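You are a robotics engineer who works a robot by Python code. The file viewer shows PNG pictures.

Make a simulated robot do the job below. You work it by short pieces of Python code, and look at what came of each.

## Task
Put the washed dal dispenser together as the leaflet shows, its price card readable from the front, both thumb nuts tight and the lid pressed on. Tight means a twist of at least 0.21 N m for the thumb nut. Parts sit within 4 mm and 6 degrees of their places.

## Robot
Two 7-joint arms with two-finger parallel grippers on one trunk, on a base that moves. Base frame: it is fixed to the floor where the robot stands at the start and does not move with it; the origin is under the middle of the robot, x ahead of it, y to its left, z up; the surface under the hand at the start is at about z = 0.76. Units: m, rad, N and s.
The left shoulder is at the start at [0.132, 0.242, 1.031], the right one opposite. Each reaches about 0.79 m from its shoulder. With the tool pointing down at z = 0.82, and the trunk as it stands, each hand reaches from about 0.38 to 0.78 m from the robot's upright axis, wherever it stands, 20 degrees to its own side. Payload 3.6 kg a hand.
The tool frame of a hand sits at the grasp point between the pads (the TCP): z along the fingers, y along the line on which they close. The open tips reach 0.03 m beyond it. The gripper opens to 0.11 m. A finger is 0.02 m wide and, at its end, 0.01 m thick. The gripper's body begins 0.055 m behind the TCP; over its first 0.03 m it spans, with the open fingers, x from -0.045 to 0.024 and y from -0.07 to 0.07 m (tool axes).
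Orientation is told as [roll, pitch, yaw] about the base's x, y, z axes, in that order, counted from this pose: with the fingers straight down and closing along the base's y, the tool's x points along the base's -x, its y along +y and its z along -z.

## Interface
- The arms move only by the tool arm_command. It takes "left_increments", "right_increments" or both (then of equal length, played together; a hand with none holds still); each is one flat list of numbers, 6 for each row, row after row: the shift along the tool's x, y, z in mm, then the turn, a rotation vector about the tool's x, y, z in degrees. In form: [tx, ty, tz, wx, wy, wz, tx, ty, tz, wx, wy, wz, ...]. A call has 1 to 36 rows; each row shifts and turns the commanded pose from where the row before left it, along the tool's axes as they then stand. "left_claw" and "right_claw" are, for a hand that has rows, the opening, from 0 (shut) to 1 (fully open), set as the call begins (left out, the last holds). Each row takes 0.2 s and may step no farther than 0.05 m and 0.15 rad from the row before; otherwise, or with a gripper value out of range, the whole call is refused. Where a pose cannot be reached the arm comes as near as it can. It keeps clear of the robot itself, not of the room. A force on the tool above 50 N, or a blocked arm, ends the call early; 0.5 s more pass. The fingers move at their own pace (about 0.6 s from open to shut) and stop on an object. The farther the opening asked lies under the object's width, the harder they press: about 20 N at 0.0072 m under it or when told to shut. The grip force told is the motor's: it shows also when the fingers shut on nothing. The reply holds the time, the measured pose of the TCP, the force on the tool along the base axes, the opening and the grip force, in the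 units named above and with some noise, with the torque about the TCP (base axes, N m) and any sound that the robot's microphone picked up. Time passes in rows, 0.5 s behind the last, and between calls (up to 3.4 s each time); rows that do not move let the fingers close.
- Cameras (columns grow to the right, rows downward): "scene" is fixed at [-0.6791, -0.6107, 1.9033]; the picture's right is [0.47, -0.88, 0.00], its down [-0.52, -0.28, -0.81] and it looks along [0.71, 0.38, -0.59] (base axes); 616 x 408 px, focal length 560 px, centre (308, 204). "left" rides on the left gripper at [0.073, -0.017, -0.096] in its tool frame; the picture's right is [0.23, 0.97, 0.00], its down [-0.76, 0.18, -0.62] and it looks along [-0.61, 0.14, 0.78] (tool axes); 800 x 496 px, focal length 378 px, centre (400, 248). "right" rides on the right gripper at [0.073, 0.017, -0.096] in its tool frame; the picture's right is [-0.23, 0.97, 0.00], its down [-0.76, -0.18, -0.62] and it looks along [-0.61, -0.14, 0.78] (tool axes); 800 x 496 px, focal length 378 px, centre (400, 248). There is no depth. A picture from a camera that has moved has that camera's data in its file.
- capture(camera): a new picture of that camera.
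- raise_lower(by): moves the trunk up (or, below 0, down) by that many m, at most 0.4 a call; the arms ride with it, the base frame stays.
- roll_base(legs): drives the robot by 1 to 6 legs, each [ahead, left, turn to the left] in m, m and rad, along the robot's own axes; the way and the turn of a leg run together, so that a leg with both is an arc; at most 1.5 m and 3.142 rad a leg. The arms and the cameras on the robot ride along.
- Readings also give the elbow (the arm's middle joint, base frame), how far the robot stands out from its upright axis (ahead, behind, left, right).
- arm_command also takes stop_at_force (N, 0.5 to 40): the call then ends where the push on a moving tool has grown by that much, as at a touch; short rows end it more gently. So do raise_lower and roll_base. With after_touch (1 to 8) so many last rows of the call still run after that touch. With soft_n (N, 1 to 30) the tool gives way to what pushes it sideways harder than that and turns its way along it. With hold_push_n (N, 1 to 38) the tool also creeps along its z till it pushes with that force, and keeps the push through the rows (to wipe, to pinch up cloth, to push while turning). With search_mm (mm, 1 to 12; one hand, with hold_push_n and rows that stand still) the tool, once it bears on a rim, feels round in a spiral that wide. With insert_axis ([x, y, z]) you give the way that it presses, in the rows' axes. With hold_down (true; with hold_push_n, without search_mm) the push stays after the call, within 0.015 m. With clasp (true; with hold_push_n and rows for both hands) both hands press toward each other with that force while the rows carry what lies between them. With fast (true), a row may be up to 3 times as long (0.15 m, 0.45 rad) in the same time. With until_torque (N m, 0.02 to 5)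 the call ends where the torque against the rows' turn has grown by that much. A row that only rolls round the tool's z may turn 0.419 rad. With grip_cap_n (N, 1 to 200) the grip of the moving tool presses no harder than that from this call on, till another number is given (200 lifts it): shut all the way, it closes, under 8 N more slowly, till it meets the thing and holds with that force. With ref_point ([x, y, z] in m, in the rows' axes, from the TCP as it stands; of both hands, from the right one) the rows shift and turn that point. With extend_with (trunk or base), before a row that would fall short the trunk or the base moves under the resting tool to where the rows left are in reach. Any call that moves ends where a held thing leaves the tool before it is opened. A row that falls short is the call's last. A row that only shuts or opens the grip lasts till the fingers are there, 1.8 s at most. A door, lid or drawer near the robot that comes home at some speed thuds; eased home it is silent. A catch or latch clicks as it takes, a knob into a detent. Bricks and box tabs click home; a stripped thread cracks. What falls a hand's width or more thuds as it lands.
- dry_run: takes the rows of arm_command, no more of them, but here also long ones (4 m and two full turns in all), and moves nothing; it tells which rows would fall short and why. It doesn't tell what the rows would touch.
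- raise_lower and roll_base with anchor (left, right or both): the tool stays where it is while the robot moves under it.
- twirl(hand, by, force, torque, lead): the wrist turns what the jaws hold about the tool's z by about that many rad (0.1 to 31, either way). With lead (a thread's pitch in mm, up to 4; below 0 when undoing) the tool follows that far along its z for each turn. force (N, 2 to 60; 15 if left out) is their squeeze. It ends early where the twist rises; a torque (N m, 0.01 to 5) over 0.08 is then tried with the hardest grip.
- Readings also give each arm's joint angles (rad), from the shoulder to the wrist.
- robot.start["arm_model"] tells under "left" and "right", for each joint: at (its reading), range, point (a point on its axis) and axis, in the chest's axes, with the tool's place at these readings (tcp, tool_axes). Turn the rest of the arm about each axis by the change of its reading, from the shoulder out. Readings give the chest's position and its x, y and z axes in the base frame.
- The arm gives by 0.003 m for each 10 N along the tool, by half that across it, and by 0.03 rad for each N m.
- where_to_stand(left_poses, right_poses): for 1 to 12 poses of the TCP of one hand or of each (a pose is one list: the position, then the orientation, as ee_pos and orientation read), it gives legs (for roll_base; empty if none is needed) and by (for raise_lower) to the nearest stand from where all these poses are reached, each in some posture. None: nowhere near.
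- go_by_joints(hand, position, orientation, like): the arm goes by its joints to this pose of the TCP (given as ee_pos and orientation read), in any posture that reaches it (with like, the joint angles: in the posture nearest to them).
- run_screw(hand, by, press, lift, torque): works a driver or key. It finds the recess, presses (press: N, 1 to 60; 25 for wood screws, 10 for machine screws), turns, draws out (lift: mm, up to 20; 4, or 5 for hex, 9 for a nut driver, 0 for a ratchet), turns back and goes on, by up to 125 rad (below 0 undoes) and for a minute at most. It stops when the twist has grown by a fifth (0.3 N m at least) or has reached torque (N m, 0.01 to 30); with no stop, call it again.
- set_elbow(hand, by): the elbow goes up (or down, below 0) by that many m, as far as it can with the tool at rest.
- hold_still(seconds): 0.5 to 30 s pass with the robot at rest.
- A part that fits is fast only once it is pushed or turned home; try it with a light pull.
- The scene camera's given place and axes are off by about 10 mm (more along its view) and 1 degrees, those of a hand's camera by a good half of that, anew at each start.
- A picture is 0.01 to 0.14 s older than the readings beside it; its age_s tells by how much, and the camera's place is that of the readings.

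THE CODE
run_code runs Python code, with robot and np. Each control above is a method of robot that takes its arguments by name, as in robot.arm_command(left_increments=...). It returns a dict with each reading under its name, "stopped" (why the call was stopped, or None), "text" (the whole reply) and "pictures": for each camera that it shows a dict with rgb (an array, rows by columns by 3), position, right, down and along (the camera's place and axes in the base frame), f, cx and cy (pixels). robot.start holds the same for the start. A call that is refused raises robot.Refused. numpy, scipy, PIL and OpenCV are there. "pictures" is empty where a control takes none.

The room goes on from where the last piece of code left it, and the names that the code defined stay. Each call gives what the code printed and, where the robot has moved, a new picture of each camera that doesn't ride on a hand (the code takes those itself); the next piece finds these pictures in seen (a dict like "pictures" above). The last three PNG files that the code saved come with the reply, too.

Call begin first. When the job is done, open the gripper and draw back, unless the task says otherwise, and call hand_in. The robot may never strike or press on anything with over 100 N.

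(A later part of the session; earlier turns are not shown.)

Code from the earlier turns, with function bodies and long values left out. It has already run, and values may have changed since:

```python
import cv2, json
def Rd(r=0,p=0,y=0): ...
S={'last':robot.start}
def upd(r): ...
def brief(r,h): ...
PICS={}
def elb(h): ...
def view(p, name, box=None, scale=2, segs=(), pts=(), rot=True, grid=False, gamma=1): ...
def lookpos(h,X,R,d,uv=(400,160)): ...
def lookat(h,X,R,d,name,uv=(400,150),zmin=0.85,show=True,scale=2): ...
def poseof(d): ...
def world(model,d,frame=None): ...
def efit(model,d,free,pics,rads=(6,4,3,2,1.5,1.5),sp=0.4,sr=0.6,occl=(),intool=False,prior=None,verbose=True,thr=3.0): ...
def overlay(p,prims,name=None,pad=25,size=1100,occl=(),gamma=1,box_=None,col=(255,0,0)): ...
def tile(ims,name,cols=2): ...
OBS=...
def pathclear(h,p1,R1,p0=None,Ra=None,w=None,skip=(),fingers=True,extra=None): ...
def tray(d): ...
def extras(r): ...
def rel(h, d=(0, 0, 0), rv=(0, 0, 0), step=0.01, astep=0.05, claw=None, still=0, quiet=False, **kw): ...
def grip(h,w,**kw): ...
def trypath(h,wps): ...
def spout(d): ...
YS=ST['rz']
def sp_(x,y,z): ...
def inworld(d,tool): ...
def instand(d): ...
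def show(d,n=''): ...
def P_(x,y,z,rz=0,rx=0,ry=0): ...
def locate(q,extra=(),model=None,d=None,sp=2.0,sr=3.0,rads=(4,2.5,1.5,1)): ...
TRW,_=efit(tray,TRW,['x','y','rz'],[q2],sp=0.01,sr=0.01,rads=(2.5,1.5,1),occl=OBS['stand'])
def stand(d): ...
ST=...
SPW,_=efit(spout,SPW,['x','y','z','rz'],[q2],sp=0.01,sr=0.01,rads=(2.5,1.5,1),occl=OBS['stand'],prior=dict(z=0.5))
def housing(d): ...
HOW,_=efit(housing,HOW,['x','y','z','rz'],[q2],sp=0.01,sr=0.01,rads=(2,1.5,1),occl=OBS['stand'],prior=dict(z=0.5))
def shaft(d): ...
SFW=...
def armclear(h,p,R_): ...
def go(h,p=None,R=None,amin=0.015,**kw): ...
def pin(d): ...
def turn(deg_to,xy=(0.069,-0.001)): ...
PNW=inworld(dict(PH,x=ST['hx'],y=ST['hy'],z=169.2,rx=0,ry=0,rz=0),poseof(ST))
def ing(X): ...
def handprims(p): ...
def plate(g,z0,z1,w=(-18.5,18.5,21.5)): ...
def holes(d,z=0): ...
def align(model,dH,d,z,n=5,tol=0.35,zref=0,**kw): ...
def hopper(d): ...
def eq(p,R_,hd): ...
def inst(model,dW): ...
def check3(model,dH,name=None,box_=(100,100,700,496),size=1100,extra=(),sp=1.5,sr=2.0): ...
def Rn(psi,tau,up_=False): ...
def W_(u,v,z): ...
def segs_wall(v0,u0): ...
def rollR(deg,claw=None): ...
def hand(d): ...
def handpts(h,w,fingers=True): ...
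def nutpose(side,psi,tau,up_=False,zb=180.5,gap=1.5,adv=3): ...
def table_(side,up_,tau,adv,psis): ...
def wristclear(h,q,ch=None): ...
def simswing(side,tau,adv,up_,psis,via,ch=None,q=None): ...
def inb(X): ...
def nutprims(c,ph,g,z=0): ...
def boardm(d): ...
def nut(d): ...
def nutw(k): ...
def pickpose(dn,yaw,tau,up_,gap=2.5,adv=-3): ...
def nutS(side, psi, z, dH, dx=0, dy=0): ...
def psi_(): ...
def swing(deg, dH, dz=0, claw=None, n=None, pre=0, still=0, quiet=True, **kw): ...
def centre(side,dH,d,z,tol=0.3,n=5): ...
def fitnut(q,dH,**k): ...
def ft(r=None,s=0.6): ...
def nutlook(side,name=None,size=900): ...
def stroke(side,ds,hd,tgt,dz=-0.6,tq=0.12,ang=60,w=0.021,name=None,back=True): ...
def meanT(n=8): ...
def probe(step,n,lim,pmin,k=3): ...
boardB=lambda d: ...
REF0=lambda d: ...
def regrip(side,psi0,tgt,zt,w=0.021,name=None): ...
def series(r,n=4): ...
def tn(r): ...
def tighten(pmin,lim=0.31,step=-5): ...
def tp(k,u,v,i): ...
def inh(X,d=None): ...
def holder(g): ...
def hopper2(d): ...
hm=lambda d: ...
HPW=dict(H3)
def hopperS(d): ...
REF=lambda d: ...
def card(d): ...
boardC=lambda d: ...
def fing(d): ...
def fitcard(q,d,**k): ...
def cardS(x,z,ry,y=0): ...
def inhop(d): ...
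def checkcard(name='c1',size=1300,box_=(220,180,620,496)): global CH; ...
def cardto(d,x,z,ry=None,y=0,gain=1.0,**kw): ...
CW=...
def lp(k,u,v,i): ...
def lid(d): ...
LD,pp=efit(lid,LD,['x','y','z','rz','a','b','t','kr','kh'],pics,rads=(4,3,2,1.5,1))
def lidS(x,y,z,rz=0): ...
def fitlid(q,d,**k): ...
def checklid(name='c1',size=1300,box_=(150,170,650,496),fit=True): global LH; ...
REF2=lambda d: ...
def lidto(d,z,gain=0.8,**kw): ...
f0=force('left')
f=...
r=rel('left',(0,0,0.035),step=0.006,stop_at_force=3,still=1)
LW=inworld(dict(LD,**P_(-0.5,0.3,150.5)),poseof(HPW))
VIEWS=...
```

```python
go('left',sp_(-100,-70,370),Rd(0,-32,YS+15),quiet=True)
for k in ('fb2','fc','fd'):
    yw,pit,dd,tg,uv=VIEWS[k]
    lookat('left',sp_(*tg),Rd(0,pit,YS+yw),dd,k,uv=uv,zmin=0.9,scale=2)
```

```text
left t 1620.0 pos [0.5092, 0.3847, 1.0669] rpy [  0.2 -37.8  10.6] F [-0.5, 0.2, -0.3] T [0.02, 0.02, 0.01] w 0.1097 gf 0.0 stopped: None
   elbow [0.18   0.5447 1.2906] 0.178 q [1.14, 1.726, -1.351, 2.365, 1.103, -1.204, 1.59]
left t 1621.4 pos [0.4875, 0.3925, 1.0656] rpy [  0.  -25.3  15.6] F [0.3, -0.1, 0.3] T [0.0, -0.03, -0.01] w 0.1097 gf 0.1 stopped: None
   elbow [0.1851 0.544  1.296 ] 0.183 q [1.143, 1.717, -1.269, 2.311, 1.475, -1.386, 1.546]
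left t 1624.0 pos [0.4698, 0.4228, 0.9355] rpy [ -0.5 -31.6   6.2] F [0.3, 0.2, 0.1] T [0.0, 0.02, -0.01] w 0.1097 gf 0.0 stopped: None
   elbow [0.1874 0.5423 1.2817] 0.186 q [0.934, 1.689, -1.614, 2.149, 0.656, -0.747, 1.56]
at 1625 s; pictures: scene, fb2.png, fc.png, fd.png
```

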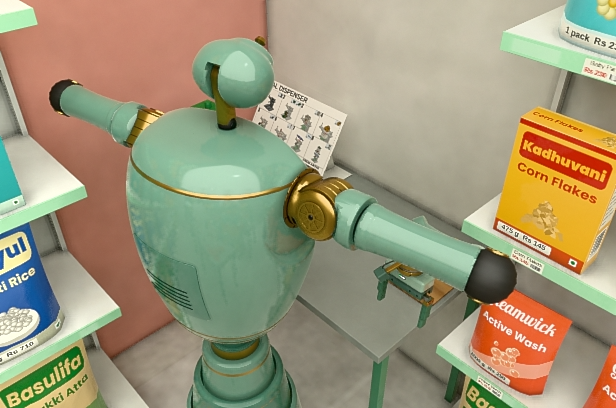

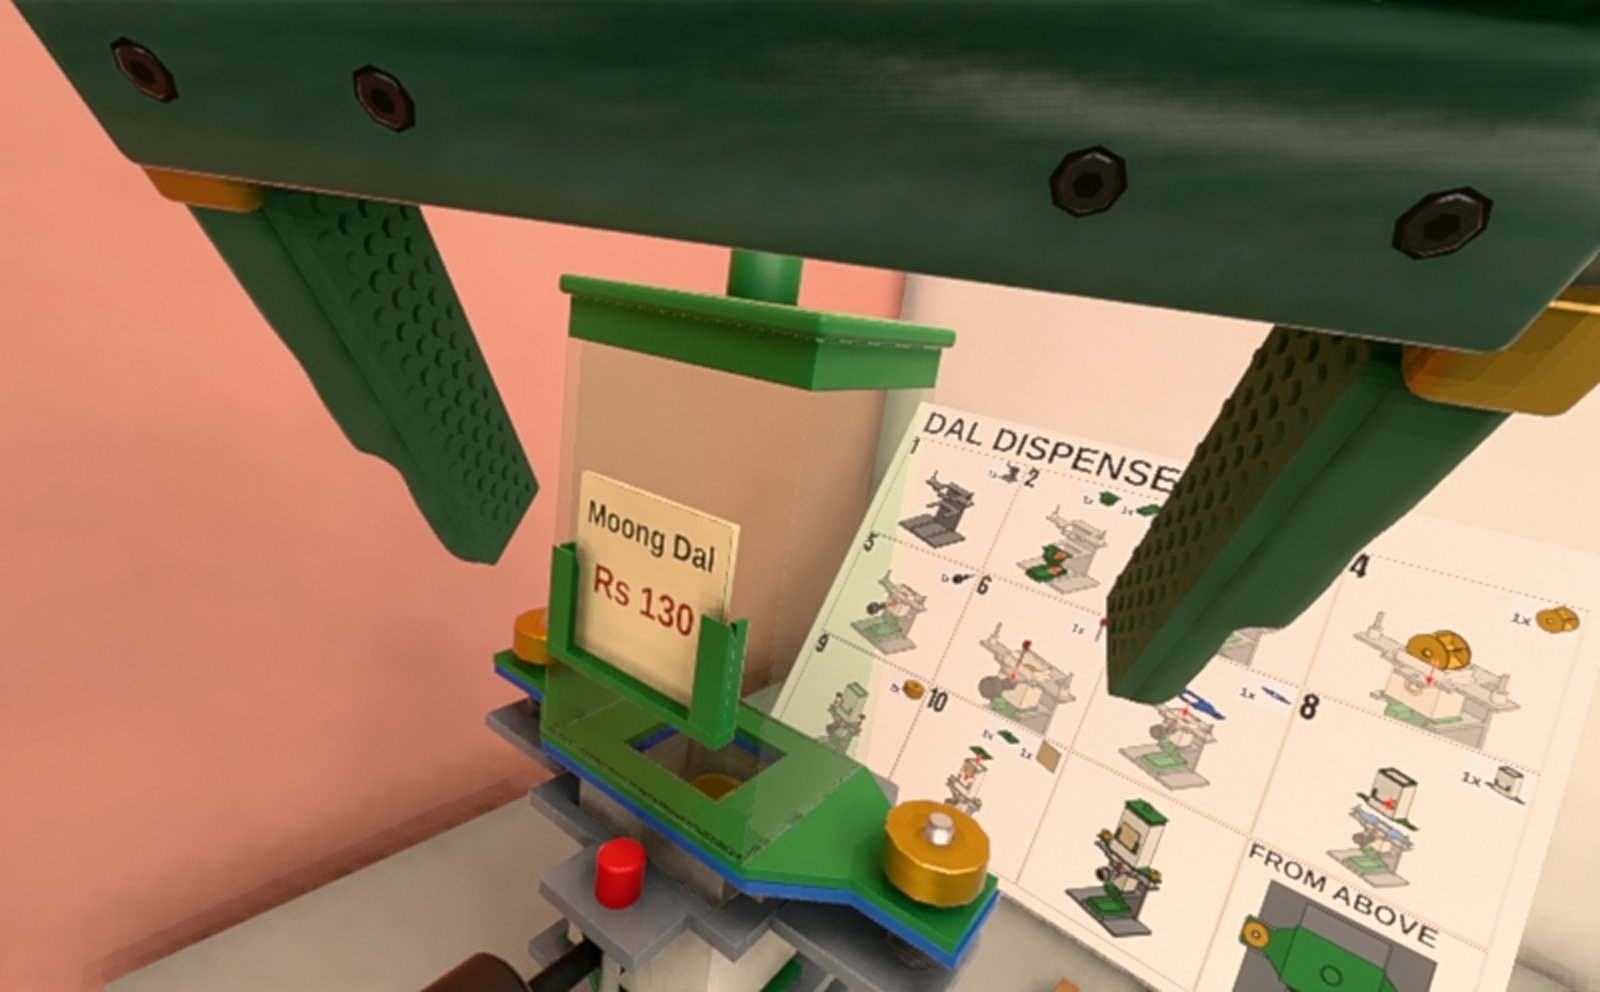

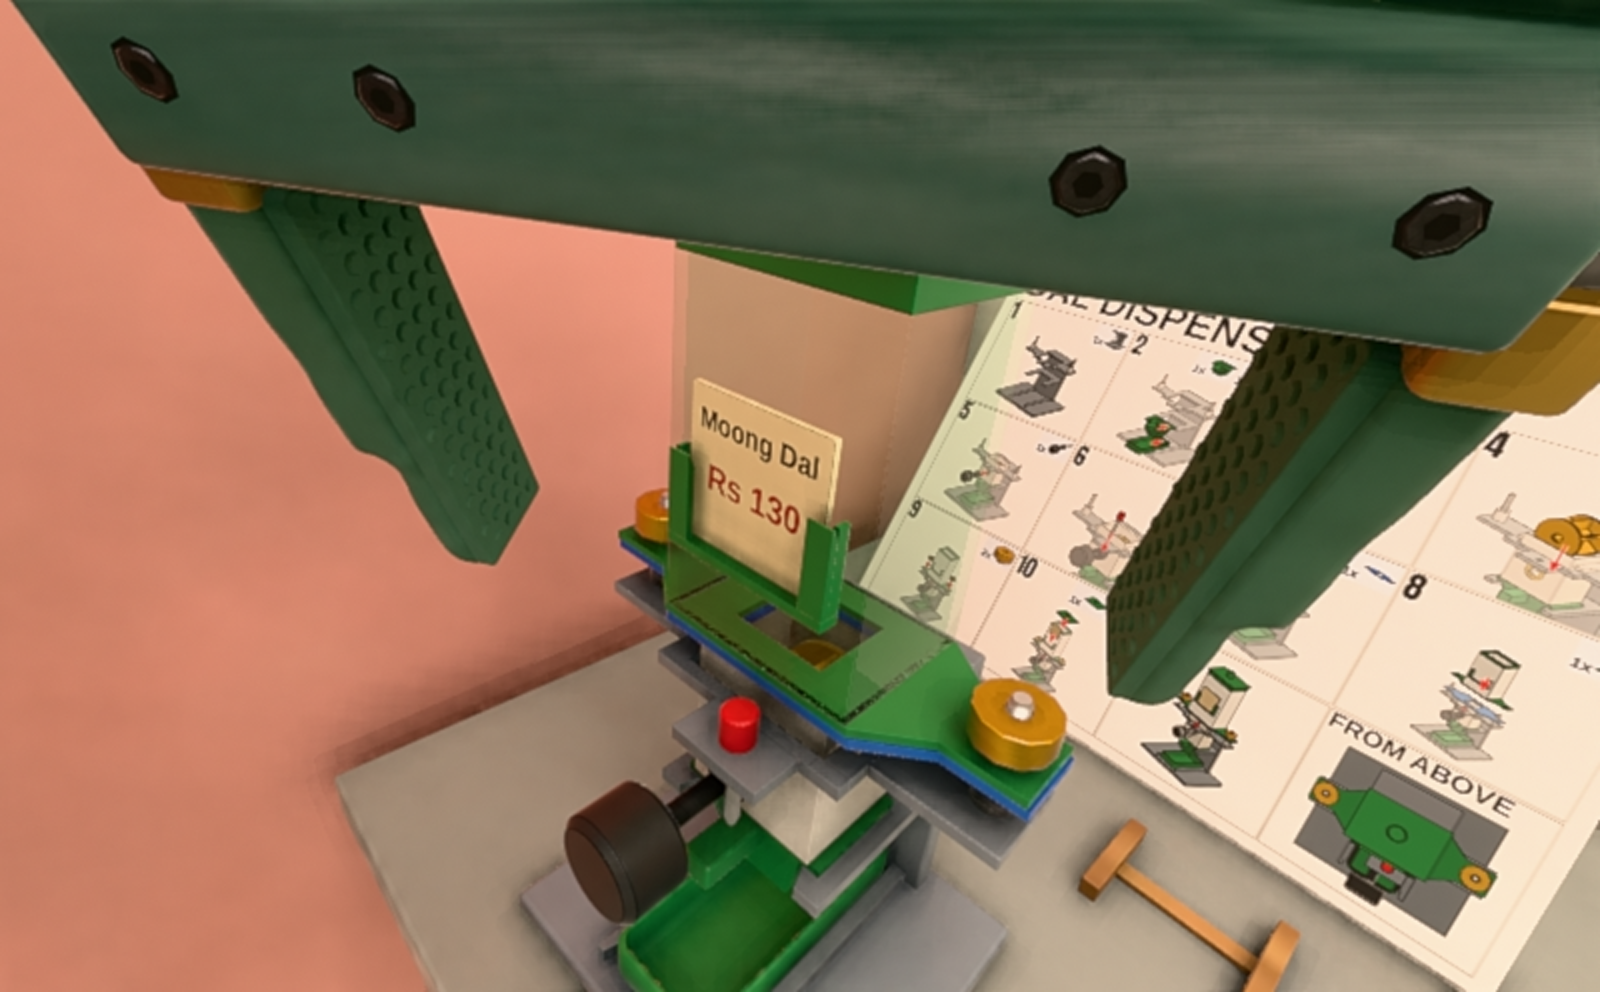

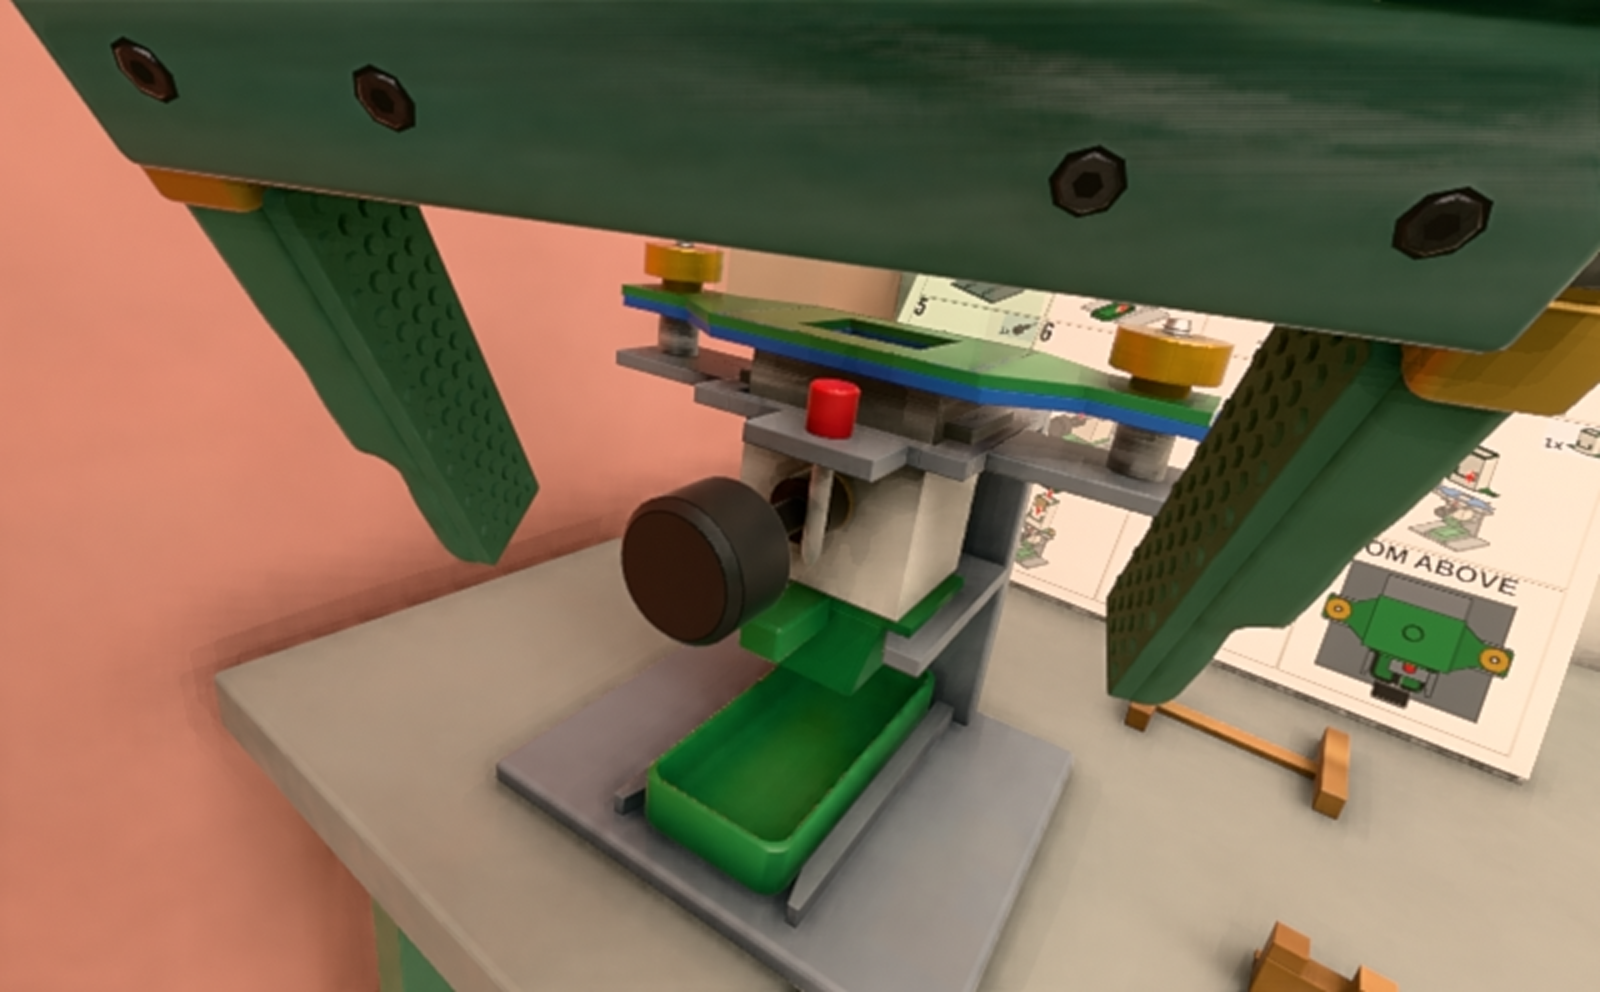

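```python
fin=[locate(PICS[k],OBS['spout']+OBS['lid'],model=REF2,d=ST,sp=2,sr=1) for k in('fb2','fc','fd')]
ALL=dict(stand=world(stand,ST),housing=world(housing,HOW),tray=world(tray,TRW),spout=world(spout,SPW),shaft=world(shaft,SFW),pin=world(pin,PNW),hopper=world(hopper2,HPW),card=world(card,CW),lid=world(lid,LW))
for nme,mdl,dW,free in (('lid',lid,LW,['x','y','z','rx','ry','rz']),('card',card,CW,['x','y','z','ry']),('hopper',hopper2,HPW,['x','y','z','rz']),('tray',tray,TRW,['x','y','rz']),('spout',spout,SPW,['x','y','z','rz']),('shaft',shaft,SFW,['x','y','z']),('pin',pin,PNW,['x','y','z']),('housing',housing,HOW,['x','y','z','rz'])):
    oc=sum([v for k,v in ALL.items() if k!=nme],[])
    try:
        d1,_=efit(mdl,dW,free,fin,sp=0.15,sr=0.05,rads=(3,2,1.5,1),occl=oc,verbose=False)
        a,b=(inhop(dW),inhop(d1)) if nme in('lid','card') else (instand(dW),instand(d1))
        show(a,nme+' was');show(b,nme+' now')
    except Exception as e: print(nme,e)
view(fin[0],'c0',(260,110,500,220),scale=6,gamma=0.8)
overlay(fin[2],sum(ALL.values(),[]),'c1',size=1300,box_=(230,110,630,496),gamma=0.8);
```

```text
locate: shift [-0.3 -0.5  0.3] turn [-0.06 -0.02  0.04] score 0.44
locate: shift [-0.5 -0.4 -0.4] turn [-0.06 -0.01  0.08] score 0.42
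locate: shift [-0.2 -0.2 -1.1] turn [-0.05 -0.03  0.1 ] score 0.41
lid was x=-0.50 y=0.30 z=150.50 rx=-0.00 ry=0.00 rz=-0.00
lid now x=0.15 y=0.48 z=150.79 rx=-0.30 ry=0.91 rz=-0.79
card was x=-35.88 y=0.75 z=43.86 rx=0.00 ry=-0.27 rz=0.00
card now x=-35.46 y=0.67 z=43.57 rx=0.00 ry=-0.49 rz=0.00
hopper was x=0.17 y=0.51 z=176.82 rx=0.04 ry=-0.06 rz=-0.14
hopper now x=0.20 y=0.46 z=176.85 rx=0.04 ry=-0.06 rz=-0.25
tray was x=-7.13 y=-0.13 z=9.00 rx=0.00 ry=0.00 rz=0.09
tray now x=-7.17 y=0.82 z=9.00 rx=0.00 ry=0.00 rz=-0.23
spout was x=0.30 y=0.01 z=53.82 rx=0.00 ry=0.00 rz=-0.04
spout now x=1.50 y=-0.13 z=53.82 rx=0.00 ry=0.00 rz=-0.20
shaft was x=-26.87 y=-0.30 z=128.14 rx=-0.00 ry=-0.34 rz=0.44
shaft now x=-27.16 y=0.26 z=127.43 rx=-0.00 ry=-0.34 rz=0.44
pin was x=-45.86 y=-8.74 z=169.20 rx=0.00 ry=0.00 rz=-0.00
pin now x=-45.99 y=-9.15 z=170.23 rx=0.00 ry=0.00 rz=-0.00
housing was x=0.51 y=-0.14 z=96.62 rx=0.00 ry=0.00 rz=0.27
housing now x=0.96 y=-0.14 z=94.93 rx=0.00 ry=0.00 rz=-0.42
at 1625 s; pictures: c0.png, c1.png
```

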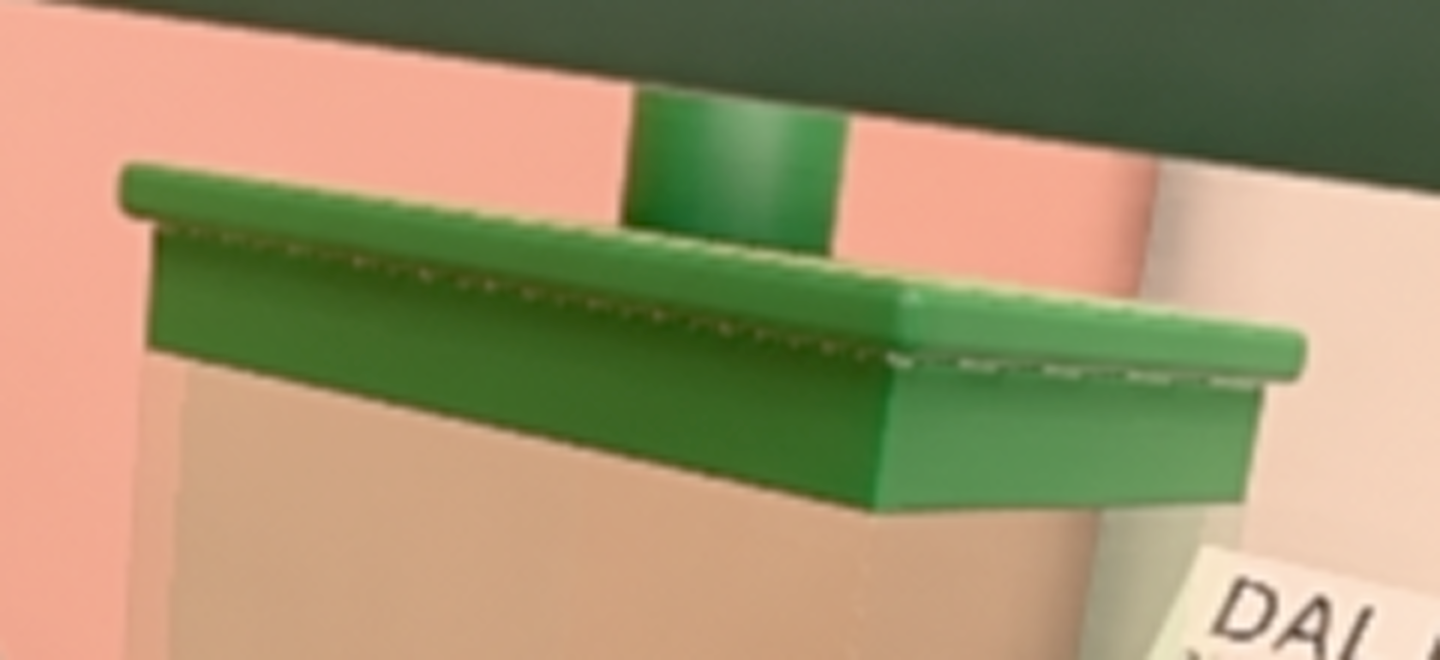

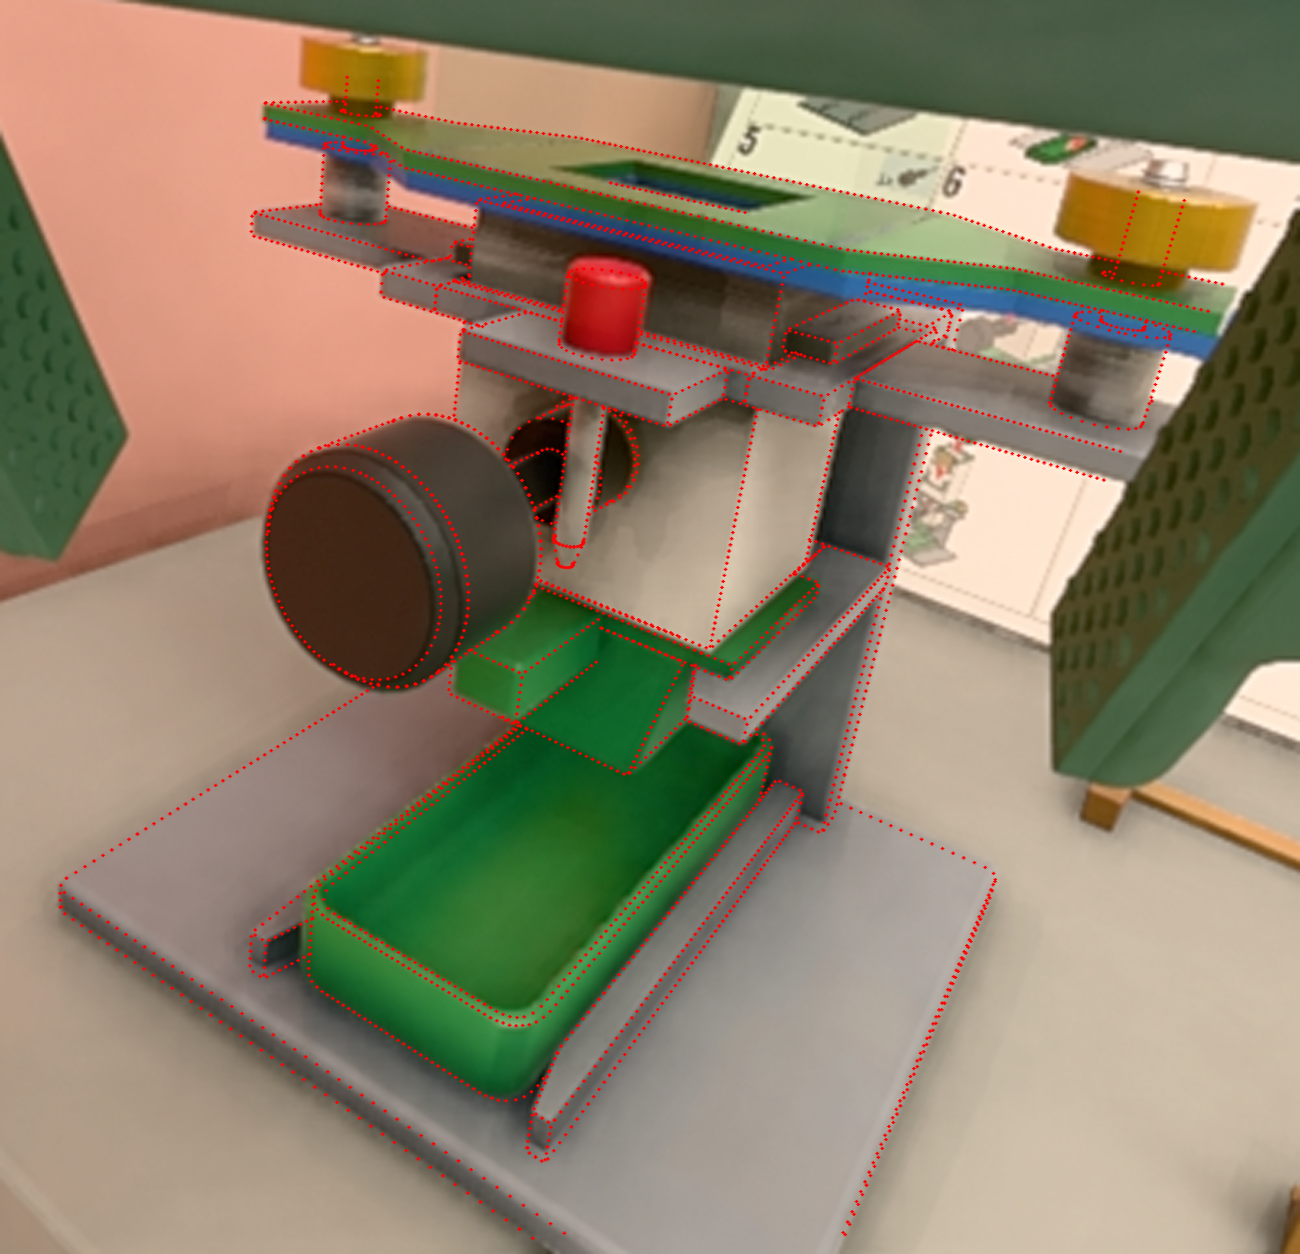

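```python
go('left',(0.48,0.36,1.03),Rd(0,-25,-10),quiet=True)
go('left',(0.54,0.16,1.06),Rd(0,-15,-15),quiet=True)
turn(-35)
r=upd(robot.hold_still(seconds=1));brief(r,'left');brief(r,'right');extras(r)
sc=robot.capture(camera='scene')['pictures']['scene']
tile([cv2.resize(p['rgb'],None,fx=1.55,fy=1.55,interpolation=cv2.INTER_CUBIC) for p in (robot.start['pictures']['scene'],sc)],'cmp',cols=2)
```

```text
{'left': (np.float64(0.242), np.float64(0.282), np.float64(0.116)), 'right': (np.float64(0.16), np.float64(0.119), np.float64(0.1))}
[0.0666, -0.0006, -0.607] None [ 0.5619 -0.0688  1.0586] (array([0.5427, 0.2574, 1.2236]), np.float64(0.42370025411888074)) (array([-0.19  , -0.4949,  1.2607]), np.float64(0.562494742810607))
left t 1632.5 pos [0.5621, -0.0685, 1.0585] rpy [ -0.1 -15.3 -41.5] F [0.3, 0.1, 0.6] T [0.0, 0.01, 0.02] w 0.1097 gf 0.0 stopped: None
right t 1632.5 pos [0.0465, -0.4104, 0.948] rpy [ -0.3   6.5 -45. ] F [0.6, 0.1, -0.7] T [-0.01, 0.01, -0.02] w 0.11 gf 0.1 stopped: None
at 1632 s; pictures: scene, cmp.png
```

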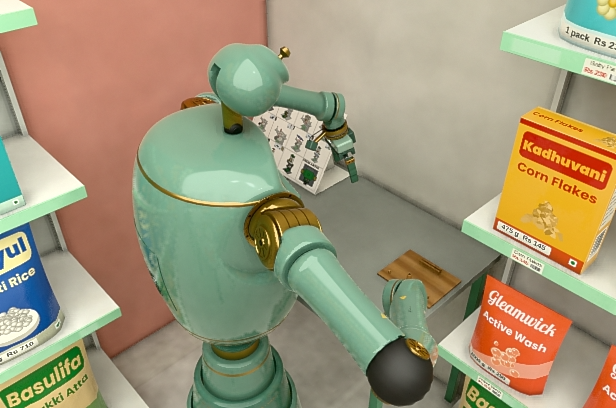

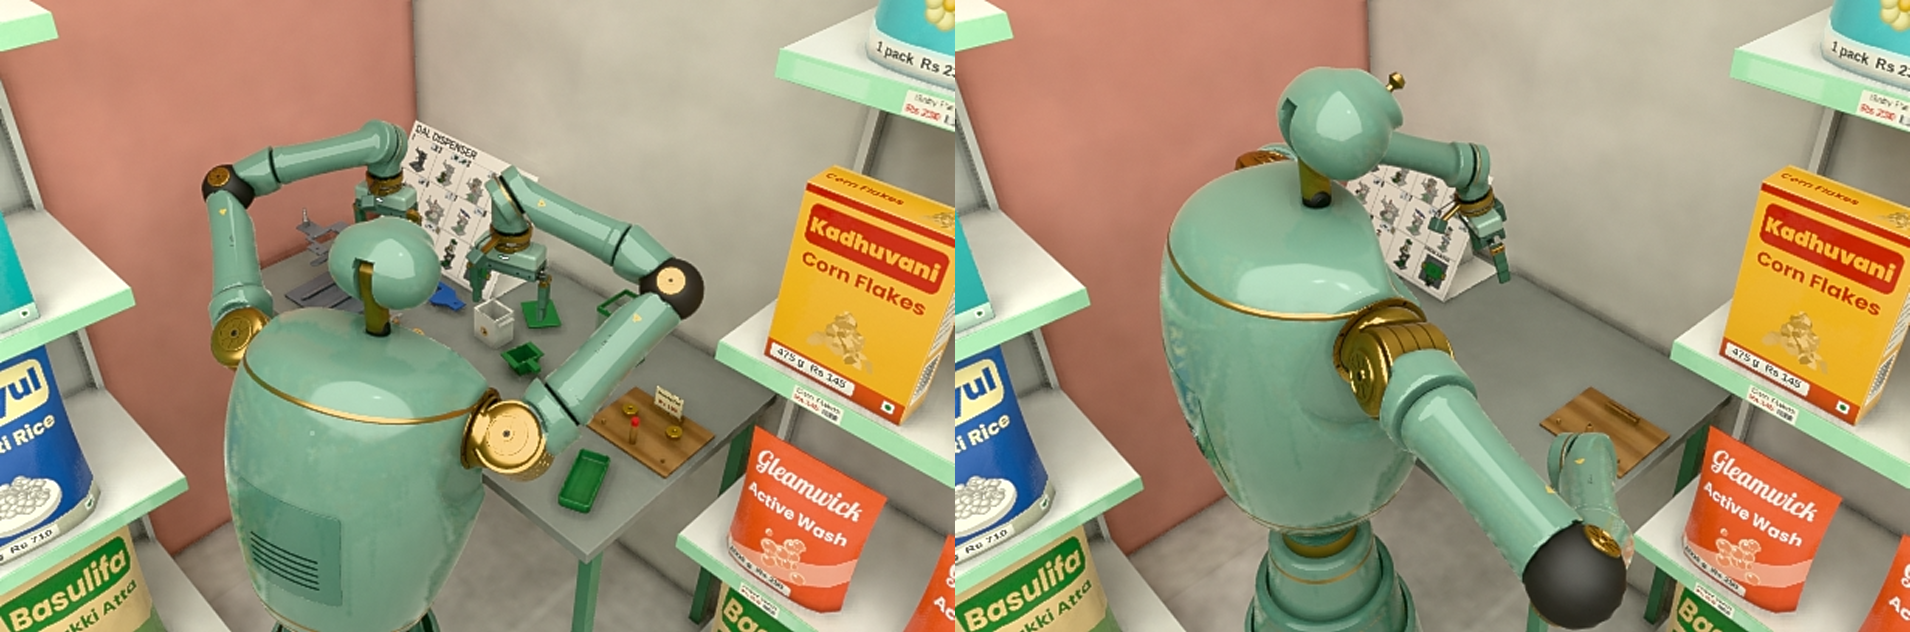

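Request:
hand_in()

```text
Handed in.
```

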